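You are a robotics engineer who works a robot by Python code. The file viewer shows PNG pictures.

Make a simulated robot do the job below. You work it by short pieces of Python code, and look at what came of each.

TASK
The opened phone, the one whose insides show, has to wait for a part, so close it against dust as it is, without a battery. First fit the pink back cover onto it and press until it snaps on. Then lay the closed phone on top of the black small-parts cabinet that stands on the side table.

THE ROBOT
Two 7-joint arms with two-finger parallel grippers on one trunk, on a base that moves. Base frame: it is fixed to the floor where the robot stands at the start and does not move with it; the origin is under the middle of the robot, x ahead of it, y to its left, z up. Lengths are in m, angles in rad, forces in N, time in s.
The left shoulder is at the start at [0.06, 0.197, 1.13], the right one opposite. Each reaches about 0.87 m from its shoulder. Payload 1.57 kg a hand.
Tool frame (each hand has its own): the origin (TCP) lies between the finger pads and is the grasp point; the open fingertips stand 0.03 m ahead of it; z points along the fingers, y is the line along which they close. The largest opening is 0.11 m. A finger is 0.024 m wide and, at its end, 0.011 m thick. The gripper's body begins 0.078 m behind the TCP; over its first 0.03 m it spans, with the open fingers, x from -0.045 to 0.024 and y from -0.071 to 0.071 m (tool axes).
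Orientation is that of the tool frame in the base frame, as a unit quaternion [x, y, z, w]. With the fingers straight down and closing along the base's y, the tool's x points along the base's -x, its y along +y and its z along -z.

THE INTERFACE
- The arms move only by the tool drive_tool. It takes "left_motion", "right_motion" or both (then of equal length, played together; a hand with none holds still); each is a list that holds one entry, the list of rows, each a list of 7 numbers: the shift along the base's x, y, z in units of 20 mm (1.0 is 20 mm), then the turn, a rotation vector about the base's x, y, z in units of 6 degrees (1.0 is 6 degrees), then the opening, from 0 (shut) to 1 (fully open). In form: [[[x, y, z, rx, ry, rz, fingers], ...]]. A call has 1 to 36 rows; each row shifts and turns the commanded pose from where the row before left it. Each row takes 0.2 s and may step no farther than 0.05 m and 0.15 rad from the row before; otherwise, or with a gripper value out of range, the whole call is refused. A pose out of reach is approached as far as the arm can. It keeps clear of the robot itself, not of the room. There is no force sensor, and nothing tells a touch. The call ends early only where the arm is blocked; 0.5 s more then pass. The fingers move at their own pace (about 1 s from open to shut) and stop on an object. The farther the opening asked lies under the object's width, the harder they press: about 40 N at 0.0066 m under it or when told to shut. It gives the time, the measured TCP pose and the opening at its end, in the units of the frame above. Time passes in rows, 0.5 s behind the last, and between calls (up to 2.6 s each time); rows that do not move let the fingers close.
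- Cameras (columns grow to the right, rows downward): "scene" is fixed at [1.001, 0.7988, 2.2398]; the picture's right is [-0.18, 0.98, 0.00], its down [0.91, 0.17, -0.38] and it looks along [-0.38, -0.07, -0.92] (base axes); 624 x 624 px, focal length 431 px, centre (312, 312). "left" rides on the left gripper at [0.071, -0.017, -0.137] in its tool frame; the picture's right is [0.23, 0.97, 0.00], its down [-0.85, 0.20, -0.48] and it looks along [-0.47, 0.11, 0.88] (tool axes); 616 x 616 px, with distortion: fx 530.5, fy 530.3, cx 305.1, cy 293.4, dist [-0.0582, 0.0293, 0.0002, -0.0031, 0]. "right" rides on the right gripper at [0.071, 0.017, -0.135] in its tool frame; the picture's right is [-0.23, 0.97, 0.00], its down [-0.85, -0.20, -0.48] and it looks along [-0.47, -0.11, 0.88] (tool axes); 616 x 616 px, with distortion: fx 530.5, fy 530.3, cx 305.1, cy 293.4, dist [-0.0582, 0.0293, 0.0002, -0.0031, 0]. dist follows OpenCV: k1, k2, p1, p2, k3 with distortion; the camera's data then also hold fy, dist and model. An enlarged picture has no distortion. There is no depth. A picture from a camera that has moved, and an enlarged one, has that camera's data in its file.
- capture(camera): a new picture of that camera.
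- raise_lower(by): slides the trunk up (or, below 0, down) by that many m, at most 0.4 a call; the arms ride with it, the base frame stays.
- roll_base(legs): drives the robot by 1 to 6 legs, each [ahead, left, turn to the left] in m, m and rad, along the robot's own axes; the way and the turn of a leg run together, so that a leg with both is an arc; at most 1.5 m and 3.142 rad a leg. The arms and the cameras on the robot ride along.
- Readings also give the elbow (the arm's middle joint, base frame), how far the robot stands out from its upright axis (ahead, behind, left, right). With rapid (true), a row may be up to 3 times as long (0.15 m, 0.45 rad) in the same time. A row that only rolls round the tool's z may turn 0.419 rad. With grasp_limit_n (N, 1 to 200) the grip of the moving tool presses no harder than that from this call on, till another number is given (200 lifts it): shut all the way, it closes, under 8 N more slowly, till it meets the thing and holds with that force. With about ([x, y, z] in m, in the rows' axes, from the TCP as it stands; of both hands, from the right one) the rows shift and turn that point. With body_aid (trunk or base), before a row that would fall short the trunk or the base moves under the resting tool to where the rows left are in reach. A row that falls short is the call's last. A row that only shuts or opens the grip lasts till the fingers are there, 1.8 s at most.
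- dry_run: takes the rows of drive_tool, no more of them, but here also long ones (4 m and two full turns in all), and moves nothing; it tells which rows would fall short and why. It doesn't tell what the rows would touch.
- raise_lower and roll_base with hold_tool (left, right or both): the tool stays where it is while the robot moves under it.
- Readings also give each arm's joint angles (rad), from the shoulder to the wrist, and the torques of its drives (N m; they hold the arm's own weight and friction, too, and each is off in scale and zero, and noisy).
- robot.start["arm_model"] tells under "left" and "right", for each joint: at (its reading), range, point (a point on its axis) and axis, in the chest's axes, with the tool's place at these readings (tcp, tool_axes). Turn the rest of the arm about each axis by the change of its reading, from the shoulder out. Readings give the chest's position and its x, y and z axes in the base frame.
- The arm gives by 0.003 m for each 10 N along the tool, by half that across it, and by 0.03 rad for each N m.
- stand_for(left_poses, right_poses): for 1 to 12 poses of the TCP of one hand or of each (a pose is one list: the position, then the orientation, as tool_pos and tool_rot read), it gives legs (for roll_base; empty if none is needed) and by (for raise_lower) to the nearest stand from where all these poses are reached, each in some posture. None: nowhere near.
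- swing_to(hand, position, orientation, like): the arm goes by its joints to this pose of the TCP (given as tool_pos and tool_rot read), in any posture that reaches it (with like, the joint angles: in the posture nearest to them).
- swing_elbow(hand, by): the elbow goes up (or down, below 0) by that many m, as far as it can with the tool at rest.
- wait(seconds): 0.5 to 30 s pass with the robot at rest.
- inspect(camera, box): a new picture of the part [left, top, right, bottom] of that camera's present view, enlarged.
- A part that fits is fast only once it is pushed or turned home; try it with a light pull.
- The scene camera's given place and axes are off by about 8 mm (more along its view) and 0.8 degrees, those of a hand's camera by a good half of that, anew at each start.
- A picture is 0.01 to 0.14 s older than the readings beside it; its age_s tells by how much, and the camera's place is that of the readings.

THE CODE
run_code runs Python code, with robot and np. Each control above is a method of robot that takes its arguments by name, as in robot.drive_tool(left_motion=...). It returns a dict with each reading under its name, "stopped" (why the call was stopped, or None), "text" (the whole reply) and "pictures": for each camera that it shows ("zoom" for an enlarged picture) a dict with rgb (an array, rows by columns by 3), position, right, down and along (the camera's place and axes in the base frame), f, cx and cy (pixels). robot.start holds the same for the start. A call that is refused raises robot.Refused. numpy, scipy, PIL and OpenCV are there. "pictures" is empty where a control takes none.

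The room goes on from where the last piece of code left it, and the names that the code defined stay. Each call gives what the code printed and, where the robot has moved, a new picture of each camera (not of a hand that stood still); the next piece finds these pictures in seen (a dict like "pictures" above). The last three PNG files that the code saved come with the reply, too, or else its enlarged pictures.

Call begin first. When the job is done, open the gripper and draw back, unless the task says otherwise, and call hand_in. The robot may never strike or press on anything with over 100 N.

Request:
begin()

```text
The code runs in /workdir/runs/start0.
clock: 0.0
left_tool_pos: [0.5328, 0.2649, 1.0111]
left_tool_rot: [0.0, 1.0, 0.001, -0.001]
left_grip_width: 0.1101
left_joint angles: [0.103, 0.538, -0.054, 1.552, 0.031, 1.052, -0.166]
left_joint torques: [0.07, -15.29, -0.48, -6.41, 0.02, -0.03, 0.02]
left_elbow: [0.2467, 0.2199, 1.379]
right_tool_pos: [0.3571, -0.1357, 0.9991]
right_tool_rot: [0.0, 1.0, -0.001, -0.001]
right_grip_width: 0.1098
right_joint angles: [-0.148, 0.072, 0.061, 2.29, -0.007, 0.78, 0.215]
right_joint torques: [0.13, -7.37, 0.06, -4.16, -0.1, 0.03, 0.02]
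right_elbow: [0.1182, -0.1865, 1.4368]
trunk travel left (down, up): [-0.625, 0.365]
robot x, y, heading: [0.0022, -0.0026, -0.001]
stands out: [0.578, 0.315, 0.337, 0.293]
chest position: [0.0018, 0.0004, 1.1296]
chest axes: [[1.0, 0.0, -0.002], [0.0, 1.0, -0.0004], [0.002, 0.0004, 1.0]]
at 0 s; pictures: scene, right, left
```

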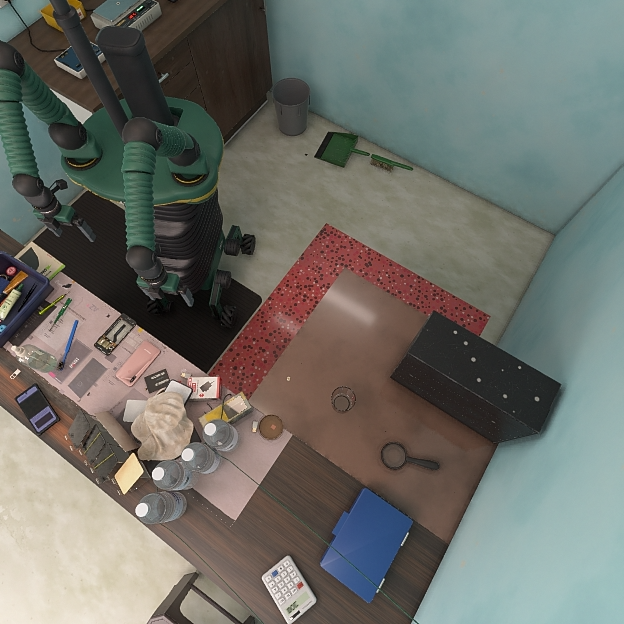

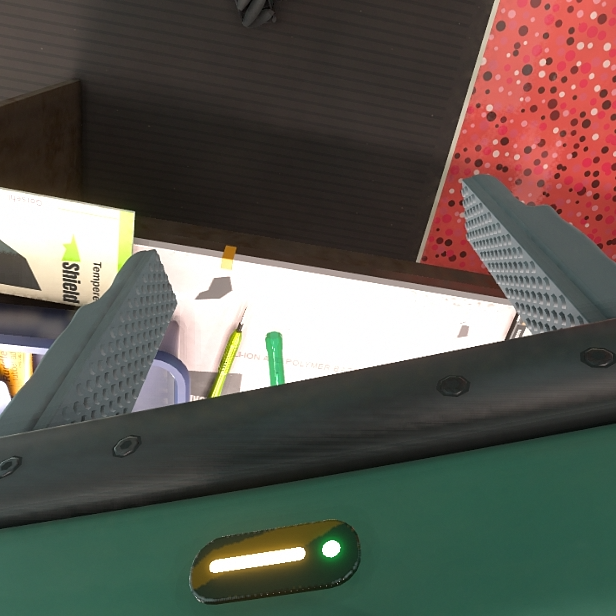

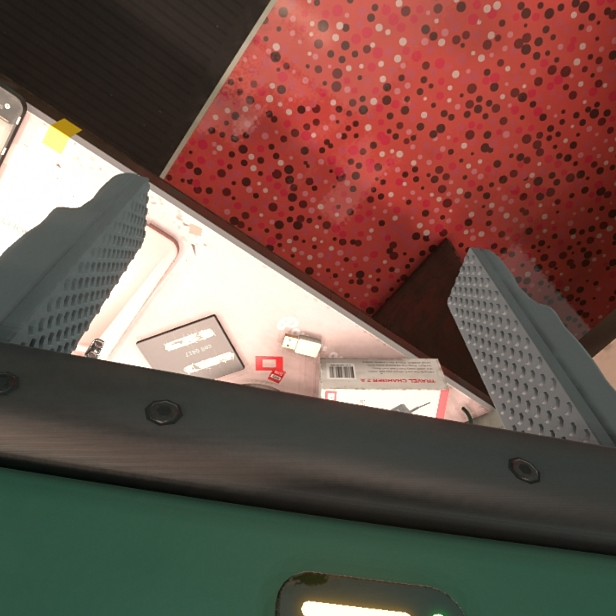

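```python
print(robot.start.keys())
print(robot.start['text'])
for k,p in robot.start['pictures'].items():
    print(k,{a:b for a,b in p.items() if a!='rgb'})
print(robot.start['arm_model'])
r=robot.inspect(camera='scene',box=[80,295,185,400])
r2=robot.inspect(camera='scene',box=[370,280,590,500])
r3=robot.inspect(camera='scene',box=[0,220,260,480])
print(r['text'])
print({a:b for a,b in r['pictures']['zoom'].items() if a!='rgb'})
```

```text
dict_keys(['stopped', 'text', 'clock', 'left_tool_pos', 'left_tool_rot', 'left_grip_width', 'left_joint angles', 'left_joint torques', 'left_elbow', 'right_tool_pos', 'right_tool_rot', 'right_grip_width', 'right_joint angles', 'right_joint torques', 'right_elbow', 'trunk travel left (down, up)', 'robot x, y, heading', 'stands out', 'chest position', 'chest axes', 'pictures', 'arm_model'])
clock: 0.0
left_tool_pos: [0.5328, 0.2649, 1.0111]
left_tool_rot: [0.0, 1.0, 0.001, -0.001]
left_grip_width: 0.1101
left_joint angles: [0.103, 0.538, -0.054, 1.552, 0.031, 1.052, -0.166]
left_joint torques: [0.07, -15.29, -0.48, -6.41, 0.02, -0.03, 0.02]
left_elbow: [0.2467, 0.2199, 1.379]
right_tool_pos: [0.3571, -0.1357, 0.9991]
right_tool_rot: [0.0, 1.0, -0.001, -0.001]
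right_grip_width: 0.1098
right_joint angles: [-0.148, 0.072, 0.061, 2.29, -0.007, 0.78, 0.215]
right_joint torques: [0.13, -7.37, 0.06, -4.16, -0.1, 0.03, 0.02]
right_elbow: [0.1182, -0.1865, 1.4368]
trunk travel left (down, up): [-0.625, 0.365]
robot x, y, heading: [0.0022, -0.0026, -0.001]
stands out: [0.578, 0.315, 0.337, 0.293]
chest position: [0.0018, 0.0004, 1.1296]
chest axes: [[1.0, 0.0, -0.002], [0.0, 1.0, -0.0004], [0.002, 0.0004, 1.0]]
scene {'position': array([1.001 , 0.7988, 2.2398]), 'right': array([-0.1806,  0.9836,  0.    ]), 'down': array([ 0.9083,  0.1668, -0.3836]), 'along': array([-0.3773, -0.0693, -0.9235]), 'f': 430.6, 'cx': 312.0, 'cy': 312.0, 'age_s': 0.051}
right {'position': array([ 0.2855, -0.1173,  1.1352]), 'right': array([ 2.257e-01,  9.742e-01, -4.000e-04]), 'down': array([ 0.8559, -0.1981,  0.4777]), 'along': array([ 0.4653, -0.1082, -0.8786]), 'f': 530.5, 'cx': 305.1, 'cy': 293.4, 'fy': 530.3, 'dist': array([-0.0582,  0.0293,  0.0002, -0.0031,  0.    ]), 'model': 'radial', 'age_s': 0.05}
left {'position': array([0.4638, 0.2469, 1.1482]), 'right': array([-2.252e-01,  9.743e-01,  5.000e-04]), 'down': array([0.8561, 0.1977, 0.4775]), 'along': array([ 0.4652,  0.108 , -0.8786]), 'f': 530.5, 'cx': 305.1, 'cy': 293.4, 'fy': 530.3, 'dist': array([-0.0582,  0.0293,  0.0002, -0.0031,  0.    ]), 'model': 'radial', 'age_s': 0.037}
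{'left': {'at': [0.10385, 0.53669, -0.05445, 1.55177, 0.03211, 1.05296, -0.1665], 'range': [[-2.25147, 2.25147], [-0.31416, 2.70526], [-2.56563, 2.56563], [0.03491, 2.56563], [-2.86234, 2.86234], [-2.00713, 2.00713], [-3.00197, 3.00197]], 'point': [[0.0579, 0.1968, -0.0988], [0.0577, 0.1967, 0.0012], [0.105, 0.2016, 0.0813], [0.2453, 0.2181, 0.2504], [0.3477, 0.2342, 0.2325], [0.5283, 0.2645, 0.1289], [0.5285, 0.2646, 0.0589]], 'axis': [[-0.002, -0.0004, 1.0], [-0.1036, 0.9946, 0.0002], [-0.5068, -0.0526, -0.8604], [-0.15, 0.9883, 0.0279], [-0.8584, -0.1442, 0.4924], [-0.1657, 0.9862, 0.0], [-0.003, -0.0005, 1.0]], 'slides': [False, False, False, False, False, False, False], 'tcp': [0.529, 0.2646, -0.1141], 'tool_axes': [[-1.0, 0.0, -0.003], [0.0, 1.0, 0.0005], [0.003, 0.0005, -1.0]]}, 'right': {'at': [-0.1487, 0.07173, 0.06161, 2.28917, -0.00681, 0.77981, 0.21502], 'range': [[-2.25147, 2.25147], [-0.31416, 2.70526], [-2.56563, 2.56563], [0.03491, 2.56563], [-2.86234, 2.86234], [-2.00713, 2.00713], [-3.00197, 3.00197]], 'point': [[0.0579, -0.1976, -0.099], [0.0577, -0.1977, 0.001], [0.0641, -0.1967, 0.094], [0.1137, -0.1871, 0.3084], [0.2066, -0.1671, 0.2632], [0.3516, -0.1355, 0.1141], [0.3518, -0.1355, 0.0441]], 'axis': [[0.002, 0.0004, -1.0], [-0.1482, 0.989, 0.0001], [0.0688, 0.0102, 0.9976], [-0.2087, 0.978, 0.0044], [0.6891, 0.1502, -0.7089], [-0.2134, 0.977, -0.0004], [0.0031, 0.0003, -1.0]], 'slides': [False, False, False, False, False, False, False], 'tcp': [0.3523, -0.1354, -0.1289], 'tool_axes': [[-1.0, -0.0001, -0.0031], [-0.0001, 1.0, 0.0003], [0.0031, 0.0003, -1.0]]}}
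5.94 times; it has an f, cx and cy of its own
{'position': array([1.001 , 0.7988, 2.2398]), 'right': array([-0.1806,  0.9836,  0.    ]), 'down': array([ 0.9083,  0.1668, -0.3836]), 'along': array([-0.3773, -0.0693, -0.9235]), 'f': 2559.2, 'cx': 1378.7, 'cy': 101.0, 'age_s': 0.051}
at 0 s; pictures: 002_zoom.png, 003_zoom.png, 004_zoom.png
```

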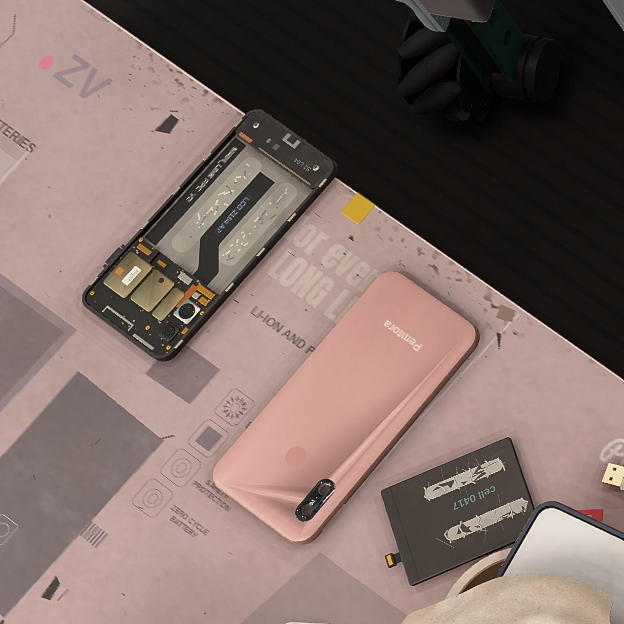

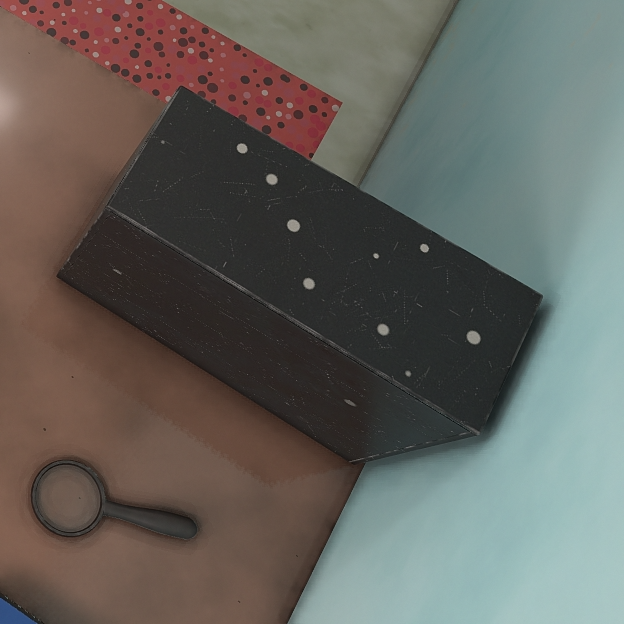

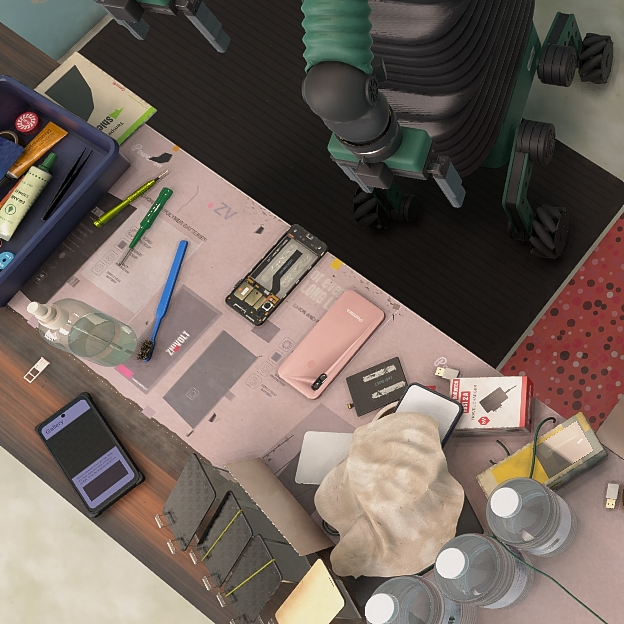

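```python
import cv2, numpy as np
from scipy.spatial.transform import Rotation as Rot
from PIL import Image
np.set_printoptions(precision=4,suppress=True,linewidth=160)
def ray(p,u,v):
    if 'dist' in p and p.get('dist') is not None:
        K=np.array([[p['f'],0,p['cx']],[0,p.get('fy',p['f']),p['cy']],[0,0,1]])
        xy=cv2.undistortPoints(np.array([[[u,v]]],float),K,np.array(p['dist'],float))[0,0]
    else:
        xy=[(u-p['cx'])/p['f'],(v-p['cy'])/p['f']]
    d=xy[0]*np.array(p['right'])+xy[1]*np.array(p['down'])+np.array(p['along'])
    return np.array(p['position'],float),d/np.linalg.norm(d)
def onz(p,u,v,z):
    o,d=ray(p,u,v); return o+d*(z-o[2])/d[2]
def proj(p,X):
    X=np.array(X,float)-p['position']
    c=np.array([X@p['right'],X@p['down'],X@p['along']])
    if 'dist' in p and p.get('dist') is not None:
        K=np.array([[p['f'],0,p['cx']],[0,p.get('fy',p['f']),p['cy']],[0,0,1]])
        return cv2.projectPoints(c[None],np.zeros(3),np.zeros(3),K,np.array(p['dist'],float))[0][0,0]
    return np.array([p['cx']+p['f']*c[0]/c[2],p['cy']+p['f']*c[1]/c[2]])
def tri(obs):
    A=np.zeros((3,3));b=np.zeros(3);R=[]
    for p,u,v in obs:
        o,d=ray(p,u,v);M=np.eye(3)-np.outer(d,d);A+=M;b+=M@o;R.append((o,M))
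    X=np.linalg.solve(A,b)
    return X,[float(np.linalg.norm(M@(X-o))) for o,M in R]
S0=robot.start['pictures']; Z1=r['pictures']['zoom']; Z2=r2['pictures']['zoom']; Z3=r3['pictures']['zoom']
print(tri([(Z1,358,207),(S0['left'],62,135)]))
print(tri([(Z1,508,437),(S0['left'],214,315)]))
print(tri([(Z1,380,492),(S0['left'],136,343)]))
print(tri([(Z3,175,150),(S0['right'],229,258)]))
print(tri([(Z3,167,188),(S0['right'],274,333)]))
```

```text
(array([0.581 , 0.0911, 0.7662]), [0.005060556767992585, 0.0050605567679924785])
(array([0.7033, 0.2228, 0.7675]), [0.0015447102511942567, 0.0015447102511943283])
(array([0.7484, 0.1596, 0.7656]), [0.0025273564889823834, 0.002527356488982458])
(array([ 0.4421, -0.2197,  0.7686]), [0.008686241749486043, 0.008686241749486234])
(array([ 0.5101, -0.201 ,  0.7769]), [0.00796251491940567, 0.007962514919405613])
at 0 s; pictures: none, as the robot has not moved
```

```python
for n,pts,z in [('phone',[(250,105),(342,163),(168,366),(77,302)],0.773),('cover',[(385,263),(486,322),(307,550),(207,483)],0.773)]:
    P=np.array([onz(Z1,u,v,z) for u,v in pts]);print(n,P,P.mean(0),[np.linalg.norm(P[i]-P[(i+1)%4]) for i in range(4)])
    d=(P[2]+P[3]-P[0]-P[1]);print(np.degrees(np.arctan2(d[1],d[0])))
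for u,v in [(155,122),(300,222),(500,370)]: print('edge',onz(Z3,u,v,0.765))
for u,v in [(58,275),(350,462)]: print('cab base',onz(Z2,u,v,0.765))
for z in [0.95,1.0,1.05,1.1,1.15]:
    print(z,[onz(Z2,u,v,z) for u,v in [(107,207),(479,434),(542,296),(180,87)]])
```

```text
phone [[ 0.5308  0.0007  0.773 ]
 [ 0.5573  0.0696  0.773 ]
 [ 0.6998  0.011   0.773 ]
 [ 0.6717 -0.0572  0.773 ]] [0.6149 0.006  0.773 ] [np.float64(0.07391497103932129), np.float64(0.15403356186454709), np.float64(0.07370005621786206), np.float64(0.15227963254527352)]
-22.34666402282444
cover [[0.6146 0.1168 0.773 ]
 [0.6393 0.1886 0.773 ]
 [0.7903 0.1298 0.773 ]
 [0.7631 0.0589 0.773 ]] [0.7019 0.1235 0.773 ] [np.float64(0.07587160269290999), np.float64(0.16201770057117515), np.float64(0.07589179487446555), np.float64(0.159454920696139)]
-21.29339469196756
edge [ 0.4017 -0.2828  0.765 ]
edge [0.5256 0.0067 0.765 ]
edge [0.6956 0.3739 0.765 ]
cab base [0.5904 1.0017 0.765 ]
cab base [0.7496 1.3599 0.765 ]
0.95 [array([0.5562, 1.0208, 0.95  ]), array([0.7293, 1.4189, 0.95  ]), array([0.5713, 1.4877, 0.95  ]), array([0.3982, 1.0891, 0.95  ])]
1.0 [array([0.5735, 1.0122, 1.    ]), array([0.7399, 1.3948, 1.    ]), array([0.5879, 1.461 , 1.    ]), array([0.4215, 1.0779, 1.    ])]
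1.05 [array([0.5907, 1.0036, 1.05  ]), array([0.7504, 1.3708, 1.05  ]), array([0.6046, 1.4343, 1.05  ]), array([0.4449, 1.0666, 1.05  ])]
1.1 [array([0.608, 0.995, 1.1  ]), array([0.7609, 1.3467, 1.1   ]), array([0.6212, 1.4076, 1.1   ]), array([0.4683, 1.0554, 1.1   ])]
1.15 [array([0.6252, 0.9863, 1.15  ]), array([0.7714, 1.3227, 1.15  ]), array([0.6379, 1.3809, 1.15  ]), array([0.4917, 1.0441, 1.15  ])]
at 0 s; pictures: none, as the robot has not moved
```

```python
ST={'last':robot.start}
def upd(r):
    if 'left_tool_pos' in r: ST['last']=r
    return r
def pose(h):
    r=ST['last'];return np.array(r[h+'_tool_pos']),Rot.from_quat(r[h+'_tool_rot'])
GR={'left':1.0,'right':1.0}
RD=Rot.from_quat([0,1,0,0])
def down(yaw,pitch=0,roll=0):
    # pitch>0: fingers lean forward (away from robot); degrees
    return Rot.from_euler('z',yaw,degrees=True)*Rot.from_euler('y',-pitch,degrees=True)*Rot.from_euler('x',roll,degrees=True)*RD
def mkrows(dp,dr,g,step=0.03,astep=0.1,nmin=1):
    n=int(max(nmin,np.ceil(np.linalg.norm(dp)/step),np.ceil(np.linalg.norm(dr)/astep)))
    return [list(map(float,np.r_[dp/n/0.02,np.degrees(dr)/n/6,g])) for _ in range(n)]
def show(r,hs=('left','right')):
    for h in hs:
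        R=Rot.from_quat(r[h+'_tool_rot']);e=(R*RD.inv()).as_euler('ZYX',degrees=True)
        print(h,np.array(r[h+'_tool_pos']),'ypr',e.round(2),'w',r[h+'_grip_width'],'tq',r[h+'_joint torques'])
    if r.get('stopped'): print('STOPPED',r['stopped'])
def goto(h,p=None,R=None,g=None,step=0.03,astep=0.1,dry=False,extra=0,**kw):
    p0,R0=pose(h)
    p=p0 if p is None else np.array(p,float); R=R0 if R is None else R
    if g is None: g=GR[h]
    rows=mkrows(p-p0,(R*R0.inv()).as_rotvec(),g,step,astep)+[[0,0,0,0,0,0,g]]*extra
    if dry:
        return robot.dry_run(**{h+'_motion':[rows]})['text']
    GR[h]=g
    for i in range(0,len(rows),36):
        r=upd(robot.drive_tool(**{h+'_motion':[rows[i:i+36]]},**kw))
        if r.get('stopped'): break
    show(r,(h,));return r
def rel(h,dp=(0,0,0),dr=(0,0,0),g=None,step=0.03,astep=0.1,extra=0,**kw):
    if g is None: g=GR[h]
    GR[h]=g
    rows=mkrows(np.array(dp,float),np.radians(np.array(dr,float)),g,step,astep)+[[0,0,0,0,0,0,g]]*extra
    r=upd(robot.drive_tool(**{h+'_motion':[rows]},**kw));show(r,(h,));return r
r=rel('left',(-0.08,0,0.03))
print(r['text'])
r=upd(robot.roll_base(legs=[[0,0,-0.41],[0.08,0.19,0]]))
print(r['text'])
```

```text
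left [0.4508 0.2645 1.0433] ypr [0.   0.11 0.11] w 0.1101 tq [0.06, -11.96, -0.62, -6.25, -0.01, 0.02, 0.04]
clock: 1.8
left_tool_pos: [0.4508, 0.2645, 1.0433]
left_tool_rot: [0.0, 1.0, 0.001, -0.001]
left_grip_width: 0.1101
left_joint angles: [0.115, 0.26, -0.065, 1.866, 0.019, 1.016, -0.188]
left_joint torques: [0.06, -11.96, -0.62, -6.25, -0.01, 0.02, 0.04]
left_elbow: [0.1721, 0.2152, 1.42]
right_tool_pos: [0.3573, -0.1354, 0.9987]
right_tool_rot: [0.0, 1.0, -0.002, -0.001]
right_grip_width: 0.1098
right_joint angles: [-0.148, 0.075, 0.061, 2.286, -0.007, 0.78, 0.216]
right_joint torques: [0.24, -7.03, -0.07, -4.27, -0.07, 0.01, 0.05]
right_elbow: [0.1176, -0.1859, 1.4364]
left joints allow a turn about the tool's z of: [2.967, -3.316]
trunk travel left (down, up): [-0.625, 0.365]
robot x, y, heading: [0.0022, -0.0026, -0.001]
stands out: [0.498, 0.315, 0.336, 0.293]
chest position: [0.0016, 0.0004, 1.1296]
chest axes: [[1.0, 0.0, -0.0019], [0.0, 1.0, -0.0004], [0.0019, 0.0004, 1.0]]
clock: 5.3
left_tool_pos: [0.6716, 0.2085, 1.0432]
left_tool_rot: [0.204, 0.979, -0.002, -0.002]
left_grip_width: 0.1101
left_joint angles: [0.115, 0.26, -0.065, 1.868, 0.021, 1.016, -0.19]
left_joint torques: [-0.08, -11.83, -0.26, -6.61, 0.08, -0.03, -0.02]
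left_elbow: [0.3947, 0.2694, 1.4211]
right_tool_pos: [0.4249, -0.1203, 0.9977]
right_tool_rot: [0.204, 0.979, -0.001, -0.001]
right_grip_width: 0.1098
right_joint angles: [-0.15, 0.073, 0.063, 2.288, -0.007, 0.78, 0.216]
right_joint torques: [0.86, -7.7, -0.41, -3.89, -0.18, 0.1, -0.04]
right_elbow: [0.1835, -0.0755, 1.4386]
trunk travel left (down, up): [-0.625, 0.365]
robot x, y, heading: [0.153, 0.1438, -0.411]
stands out: [0.498, 0.331, 0.339, 0.302]
chest position: [0.1533, 0.1463, 1.1291]
chest axes: [[0.9166, -0.3997, -0.0012], [0.3997, 0.9166, -0.0031], [0.0023, 0.0024, 1.0]]
at 5 s; pictures: scene, right, left
```

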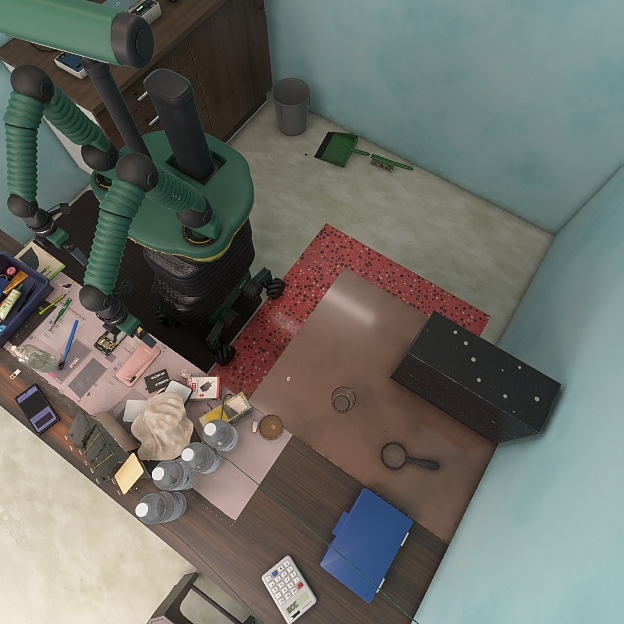

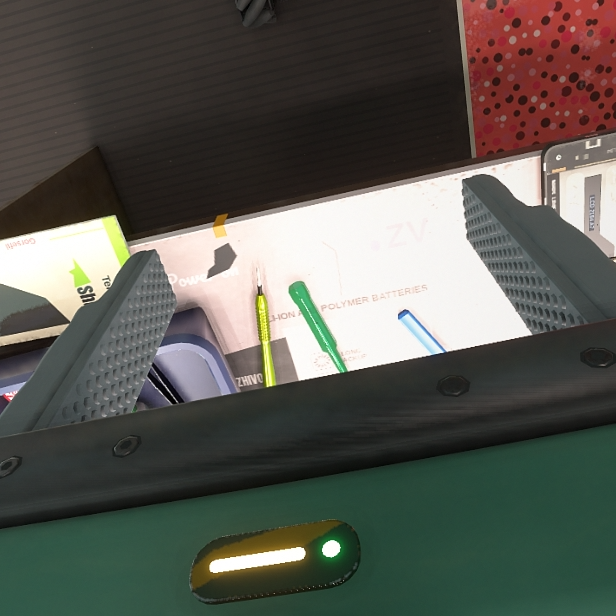

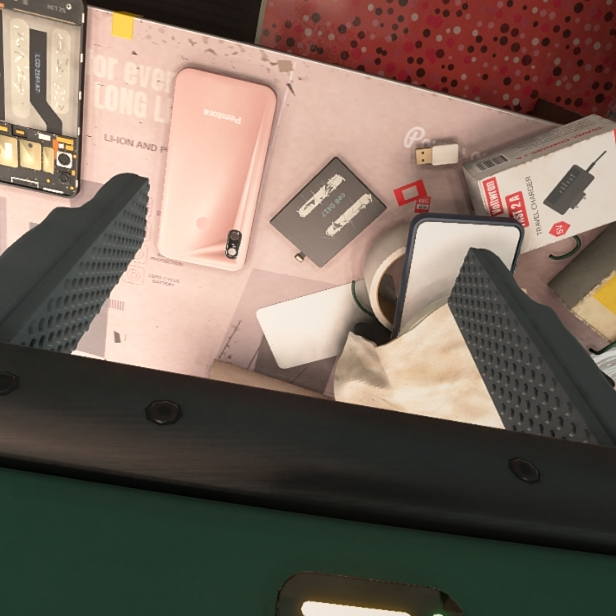

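```python
VIEWS={}
def snap(name,cam,box=None):
    r=robot.capture(camera=cam) if box is None else robot.inspect(camera=cam,box=box)
    p=dict(r['pictures'][cam if box is None else 'zoom'])
    if cam!='scene':
        p['tp'],p['tR']=pose(cam)
    p['cam']=cam
    VIEWS[name]=p;return p
def save(p,fn): Image.fromarray(p['rgb']).save(fn)
def AB(deg):
    a=np.radians(deg);return np.array([np.cos(a),np.sin(a),0]),np.array([-np.sin(a),np.cos(a),0])
A,B=AB(-22); Z=np.array([0,0,1.])
PH=np.array([0.615,0.006,0.773]);CV=np.array([0.702,0.1235,0.773])
goto('left',CV*[1,1,0]-0.03*A+Z*0.93,down(-22))
p=snap('c1','left');save(p,'c1.png')
goto('left',PH*[1,1,0]-0.03*A+Z*0.93,down(-22))
p=snap('p1','left');save(p,'p1.png')
print(ST['last']['text'])
```

```text
left [0.6721 0.1309 0.9301] ypr [-21.9   -0.05   0.36] w 0.1101 tq [-0.07, -13.79, -0.79, -5.37, -0.06, -0.15, 0.04]
left [0.5872 0.0171 0.9301] ypr [-21.9    0.2   -0.16] w 0.1101 tq [0.85, -13.71, -0.17, -5.56, 0.12, -0.02, -0.03]
clock: 8.9
left_tool_pos: [0.5872, 0.0171, 0.9301]
left_tool_rot: [0.19, 0.982, -0.001, -0.002]
left_grip_width: 0.1101
left_joint angles: [-0.332, 0.51, 0.003, 1.913, 0.002, 0.719, 0.361]
left_joint torques: [0.85, -13.71, -0.17, -5.56, 0.12, -0.02, -0.03]
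left_elbow: [0.4179, 0.1757, 1.3842]
right_tool_pos: [0.4215, -0.1234, 0.9982]
right_tool_rot: [0.205, 0.979, 0.0, -0.001]
right_grip_width: 0.1098
right_joint angles: [-0.148, 0.073, 0.061, 2.288, -0.007, 0.78, 0.215]
right_joint torques: [0.53, -7.24, 0.12, -4.13, -0.07, -0.01, -0.01]
right_elbow: [0.1835, -0.0755, 1.4386]
left joints allow a turn about the tool's z of: [4.189, -0.873]
trunk travel left (down, up): [-0.625, 0.365]
robot x, y, heading: [0.1493, 0.1417, -0.414]
stands out: [0.505, 0.332, 0.304, 0.302]
chest position: [0.1525, 0.1419, 1.1296]
chest axes: [[0.9166, -0.3998, -0.0018], [0.3998, 0.9166, 0.0003], [0.0016, -0.001, 1.0]]
at 9 s; pictures: scene, right, left, c1.png, p1.png
```

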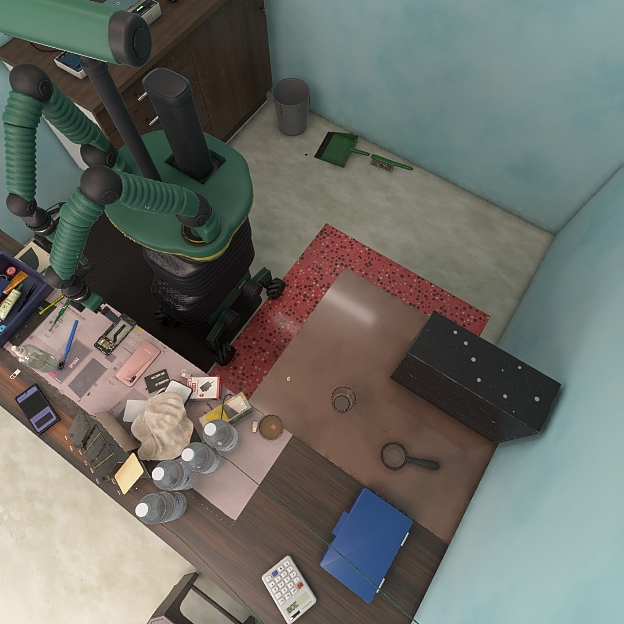

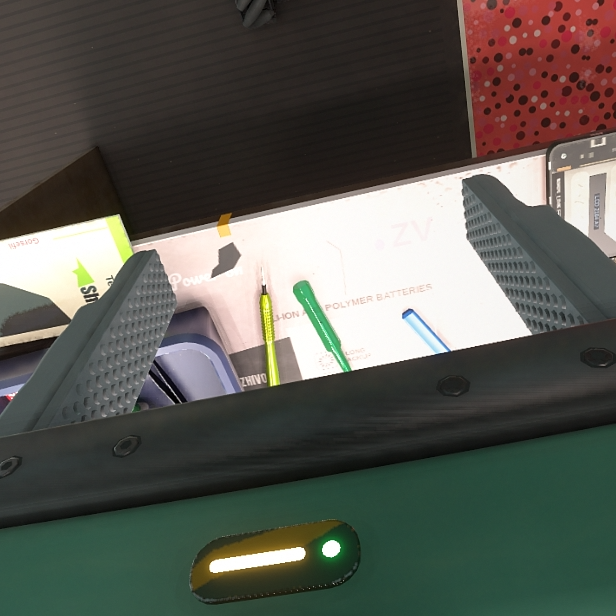

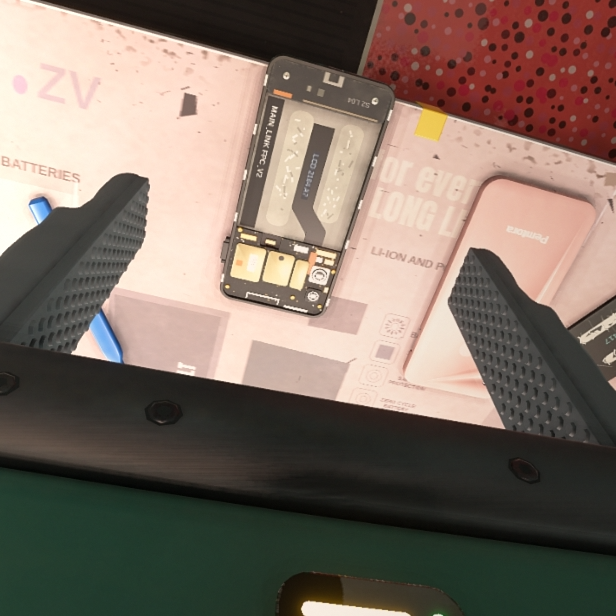

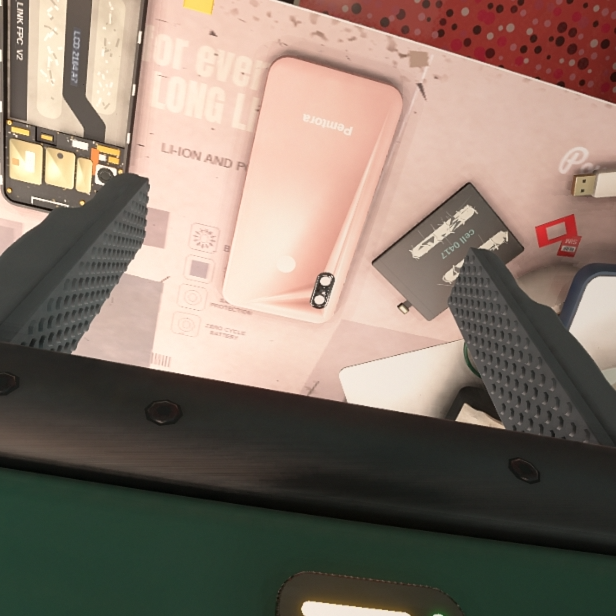

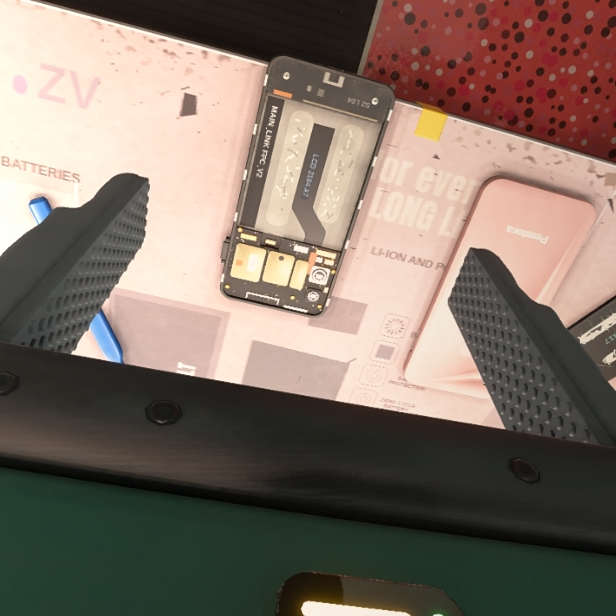

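```python
p=snap('p1z','left',[170,40,450,320]);save(p,'a.png')
MID=(PH+CV)/2*[1,1,0]
goto('left',MID-0.05*A+Z*0.87,down(-22,20))
p=snap('m1','left');save(p,'b.png')
goto('left',MID+0.02*B+Z*0.92,down(-22-60,5))
p=snap('m2','left');save(p,'c.png')
```

```text
left [0.6136 0.0842 0.8708] ypr [-22.18 -20.16   0.19] w 0.1101 tq [-0.25, -11.65, -1.4, -4.07, 0.08, -0.34, 0.05]
left [0.6668 0.0843 0.9196] ypr [-81.95  -5.35  -0.21] w 0.1101 tq [-0.09, -14.41, 1.91, -5.07, -0.02, -0.23, 0.08]
at 14 s; pictures: scene, left, a.png, b.png, c.png
```

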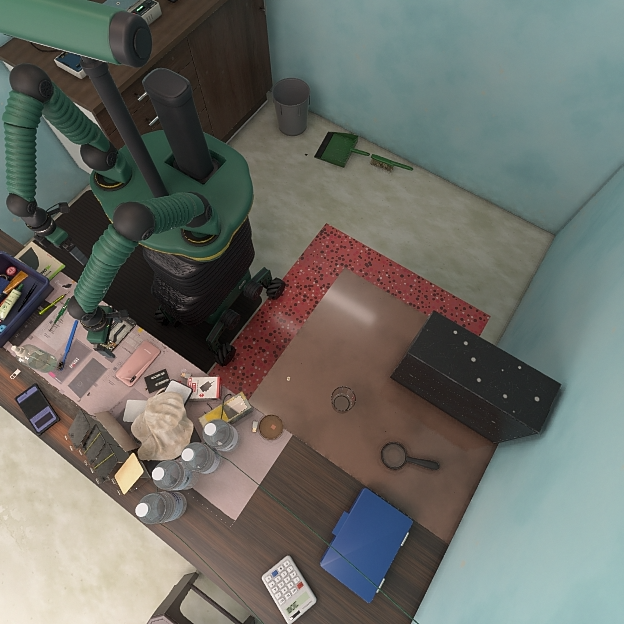

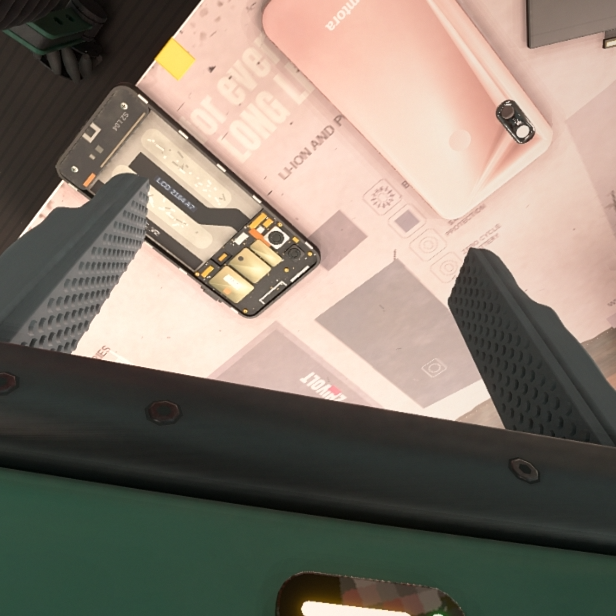

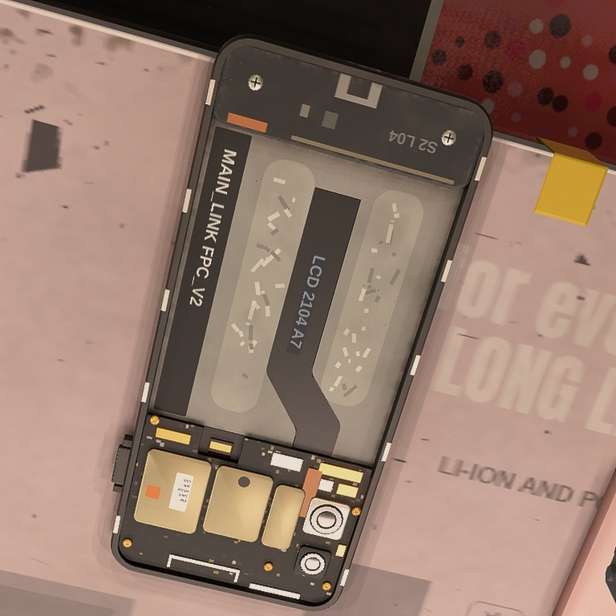

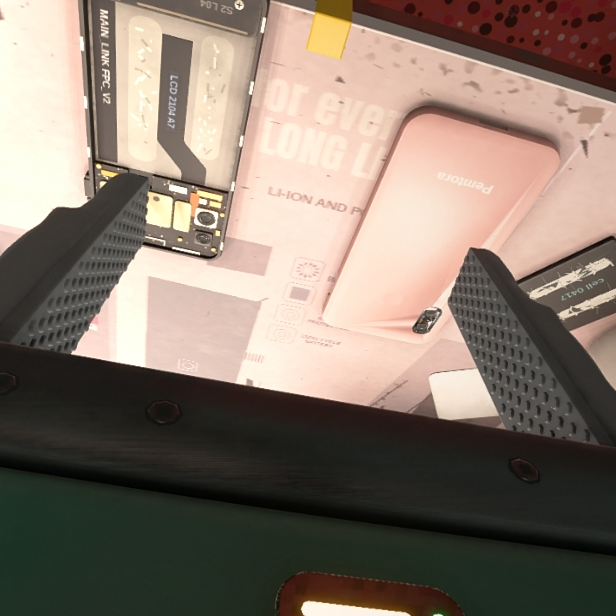

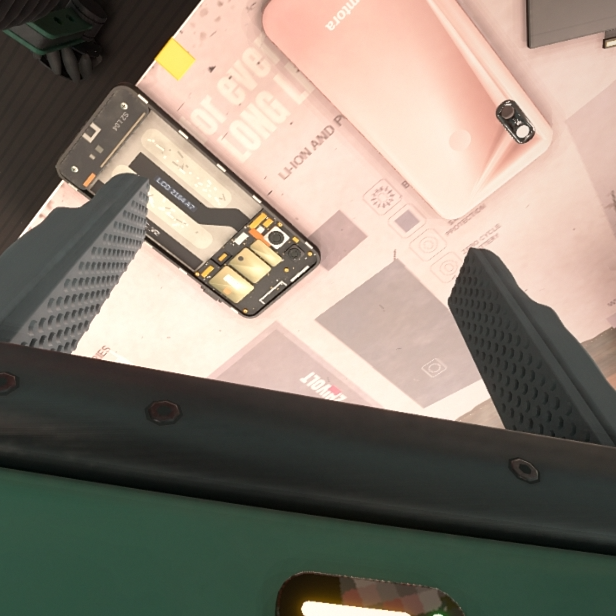

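```python
print('spray',onz(Z3,105,345,0.765),onz(Z3,38,310,0.93))
goto('left',MID-0.0*A-0.0*B+Z*0.93,down(-22,-12))
p=snap('m3','left')
goto('left',PH*[1,1,0]+0.02*A-0.03*B+Z*0.90,down(-22+55,8))
p=snap('m4','left');save(p,'a.png')
print(ST['last']['text'])
u,v=proj(p,PH+0.04*A-0.02*B);p=snap('m4z','left',[int(u-90),int(v-90),int(u+90),int(v+90)]);save(p,'b.png')
save(VIEWS['m3'],'c.png')
```

```text
spray [ 0.7643 -0.2081  0.765 ] [ 0.7618 -0.2026  0.93  ]
left [0.657  0.0637 0.9289] ypr [-22.11  12.11   0.33] w 0.1101 tq [0.59, -16.71, 0.98, -5.36, 0.11, 0.27, -0.04]
left [ 0.622  -0.0303  0.9025] ypr [33.09 -8.02  0.01] w 0.1101 tq [0.1, -16.72, -0.26, -5.07, -0.18, -0.17, -0.03]
clock: 19.9
left_tool_pos: [0.622, -0.0303, 0.9025]
left_tool_rot: [-0.284, 0.956, 0.02, 0.067]
left_grip_width: 0.1101
left_joint angles: [-0.463, 0.696, -0.037, 1.693, -0.173, 0.737, 1.55]
left_joint torques: [0.1, -16.72, -0.26, -5.07, -0.18, -0.17, -0.03]
left_elbow: [0.429, 0.1269, 1.3458]
right_tool_pos: [0.422, -0.1235, 0.9971]
right_tool_rot: [0.205, 0.979, 0.0, -0.001]
right_grip_width: 0.1098
right_joint angles: [-0.148, 0.072, 0.061, 2.288, -0.007, 0.782, 0.215]
right_joint torques: [0.22, -7.31, -0.06, -3.95, -0.05, -0.01, -0.02]
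right_elbow: [0.1791, -0.0745, 1.4379]
left joints allow a turn about the tool's z of: [5.236, -0.175]
trunk travel left (down, up): [-0.625, 0.365]
robot x, y, heading: [0.1493, 0.1416, -0.414]
stands out: [0.567, 0.332, 0.304, 0.302]
chest position: [0.1523, 0.1408, 1.1289]
chest axes: [[0.9166, -0.3998, -0.0021], [0.3998, 0.9166, 0.0006], [0.0017, -0.0014, 1.0]]
at 20 s; pictures: scene, left, a.png, b.png, c.png
```

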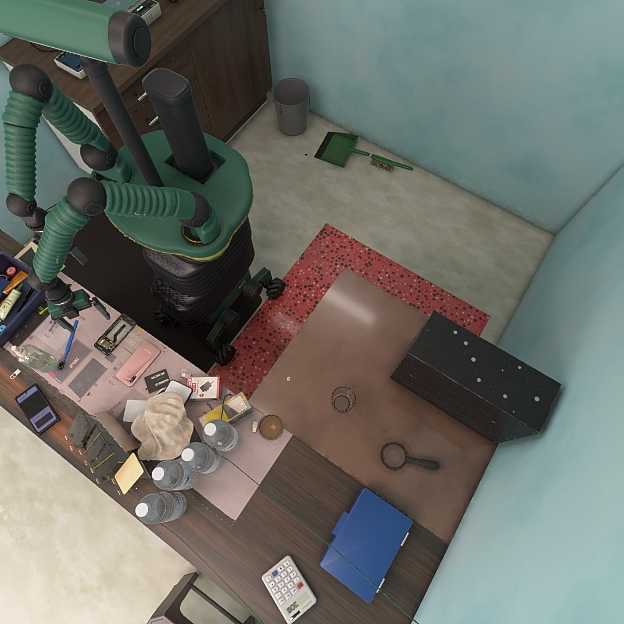

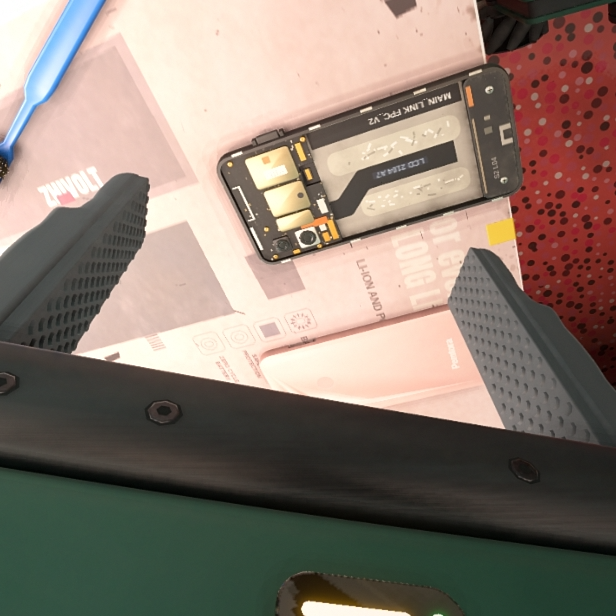

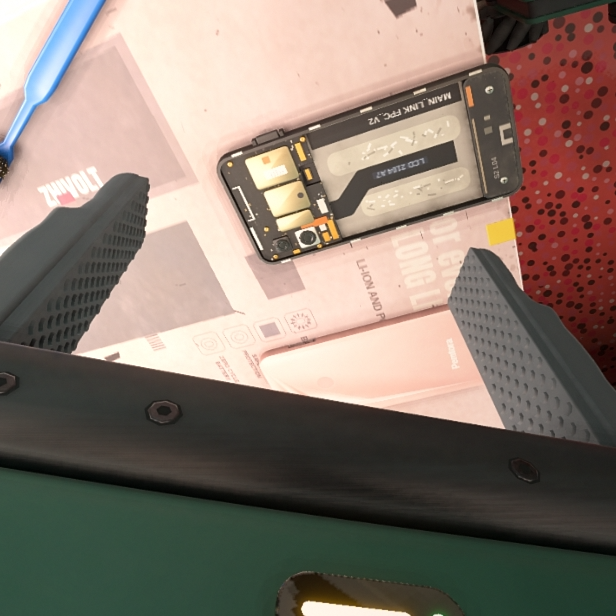

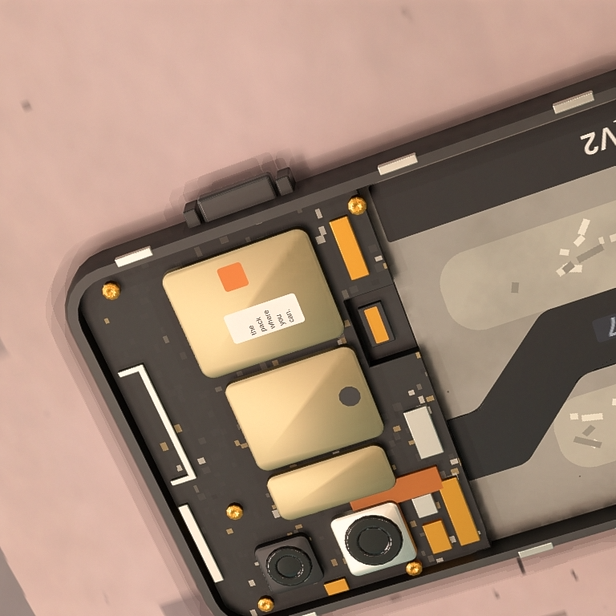

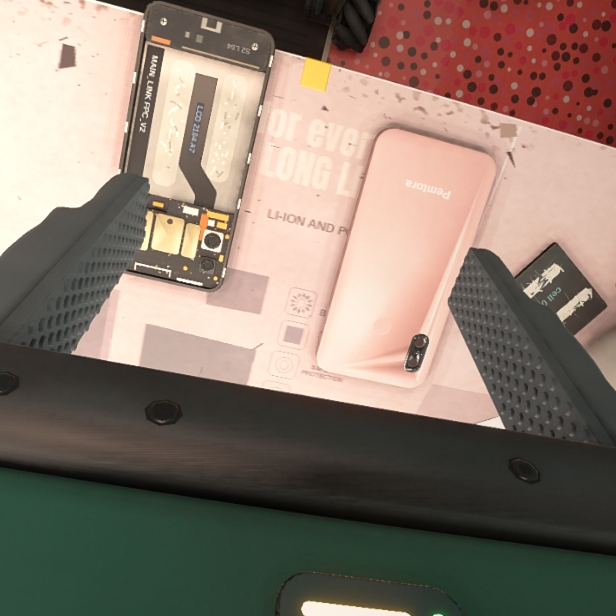

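```python
from scipy.optimize import least_squares
def camR(p):
    M=np.array([p['right'],p['down'],p['along']]).T
    return Rot.from_matrix(M).as_matrix()
CAL={'left':np.zeros(6),'right':np.zeros(6),'scene':np.zeros(6)}
def corr(p,c=None):
    c=CAL[p['cam']] if c is None else c
    q=dict(p);M=camR(p)
    q['position']=np.array(p['position'])+M@c[:3]
    M2=M@Rot.from_rotvec(c[3:6]).as_matrix()
    q['right'],q['down'],q['along']=M2.T
    return q
def projN(p,X):
    X=np.atleast_2d(X)-p['position']
    c=X@np.array([p['right'],p['down'],p['along']]).T
    x=c[:,0]/c[:,2];y=c[:,1]/c[:,2]
    if p.get('dist') is not None:
        k1,k2,p1,p2,k3=p['dist'];r2=x*x+y*y;f=1+k1*r2+k2*r2*r2+k3*r2**3
        x,y=x*f+2*p1*x*y+p2*(r2+2*x*x),y*f+p1*(r2+2*y*y)+2*p2*x*y
    return np.c_[p['cx']+p['f']*x,p['cy']+p.get('fy',p['f'])*y]
def gridpts(C,A,B,ha,hb,res):
    aa=np.arange(-ha,ha,res);bb=np.arange(-hb,hb,res)
    return C+aa[:,None,None]*A+bb[None,:,None]*B
def ortho(p,C,A,B,ha,hb,res=0.0004,img=None,interp=cv2.INTER_CUBIC):
    G=gridpts(C,A,B,ha,hb,res)
    uv=projN(p,G.reshape(-1,3)).reshape(G.shape[0],G.shape[1],2).astype(np.float32)
    return cv2.remap(p['rgb'] if img is None else img,uv[...,0],uv[...,1],interp),uv,G
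# mask of the own gripper in the full left picture
ML=np.full((616,616),255,np.uint8)
cv2.fillPoly(ML,[np.array([(0,245),(50,200),(85,198),(115,168),(155,170),(152,235),(85,350),(495,420),(440,300),(462,242),(490,242),(560,300),(616,375),(616,616),(0,616)])],0)
def ownmask(p):
    if p.get('dist') is not None: return ML
    full=dict(VIEWS['p1']); 
    for k in ('position','right','down','along'): full[k]=p[k]
    h,w=p['rgb'].shape[:2];u,v=np.meshgrid(np.arange(w),np.arange(h))
    X=p['position']+((u-p['cx'])/p['f'])[...,None]*p['right']+((v-p['cy'])/p['f'])[...,None]*p['down']+p['along']
    uv=projN(full,X.reshape(-1,3)).reshape(h,w,2).astype(np.float32)
    return cv2.remap(ML,uv[...,0],uv[...,1],cv2.INTER_NEAREST)
names=['c1','p1','p1z','m1','m2','m3','m4']
C0=MID+Z*0.766
O={n:ortho(VIEWS[n],C0,A,B,0.14,0.2) for n in names}
im=np.vstack([np.hstack([O[n][0] for n in names[i:i+2]]) for i in (0,3,5)])
Image.fromarray(im).resize((im.shape[1]*2//3,im.shape[0]*2//3)).save('a.png')
for n in names:
    p=VIEWS[n];print(n,p['tR'].inv().apply(p['position']-p['tp']),p['f'],p['cx'],p['cy'])
```

```text
c1 [ 0.0702 -0.0165 -0.1375] 530.5 305.1 293.4
p1 [ 0.0694 -0.0159 -0.1366] 530.5 305.1 293.4
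p1z [ 0.0694 -0.0159 -0.1366] 1147.3 295.4 558.0
m1 [ 0.0713 -0.0166 -0.1365] 530.5 305.1 293.4
m2 [ 0.0705 -0.0166 -0.1374] 530.5 305.1 293.4
m3 [ 0.0696 -0.0174 -0.1379] 530.5 305.1 293.4
m4 [ 0.0715 -0.0186 -0.1356] 530.5 305.1 293.4
at 20 s; pictures: a.png
```

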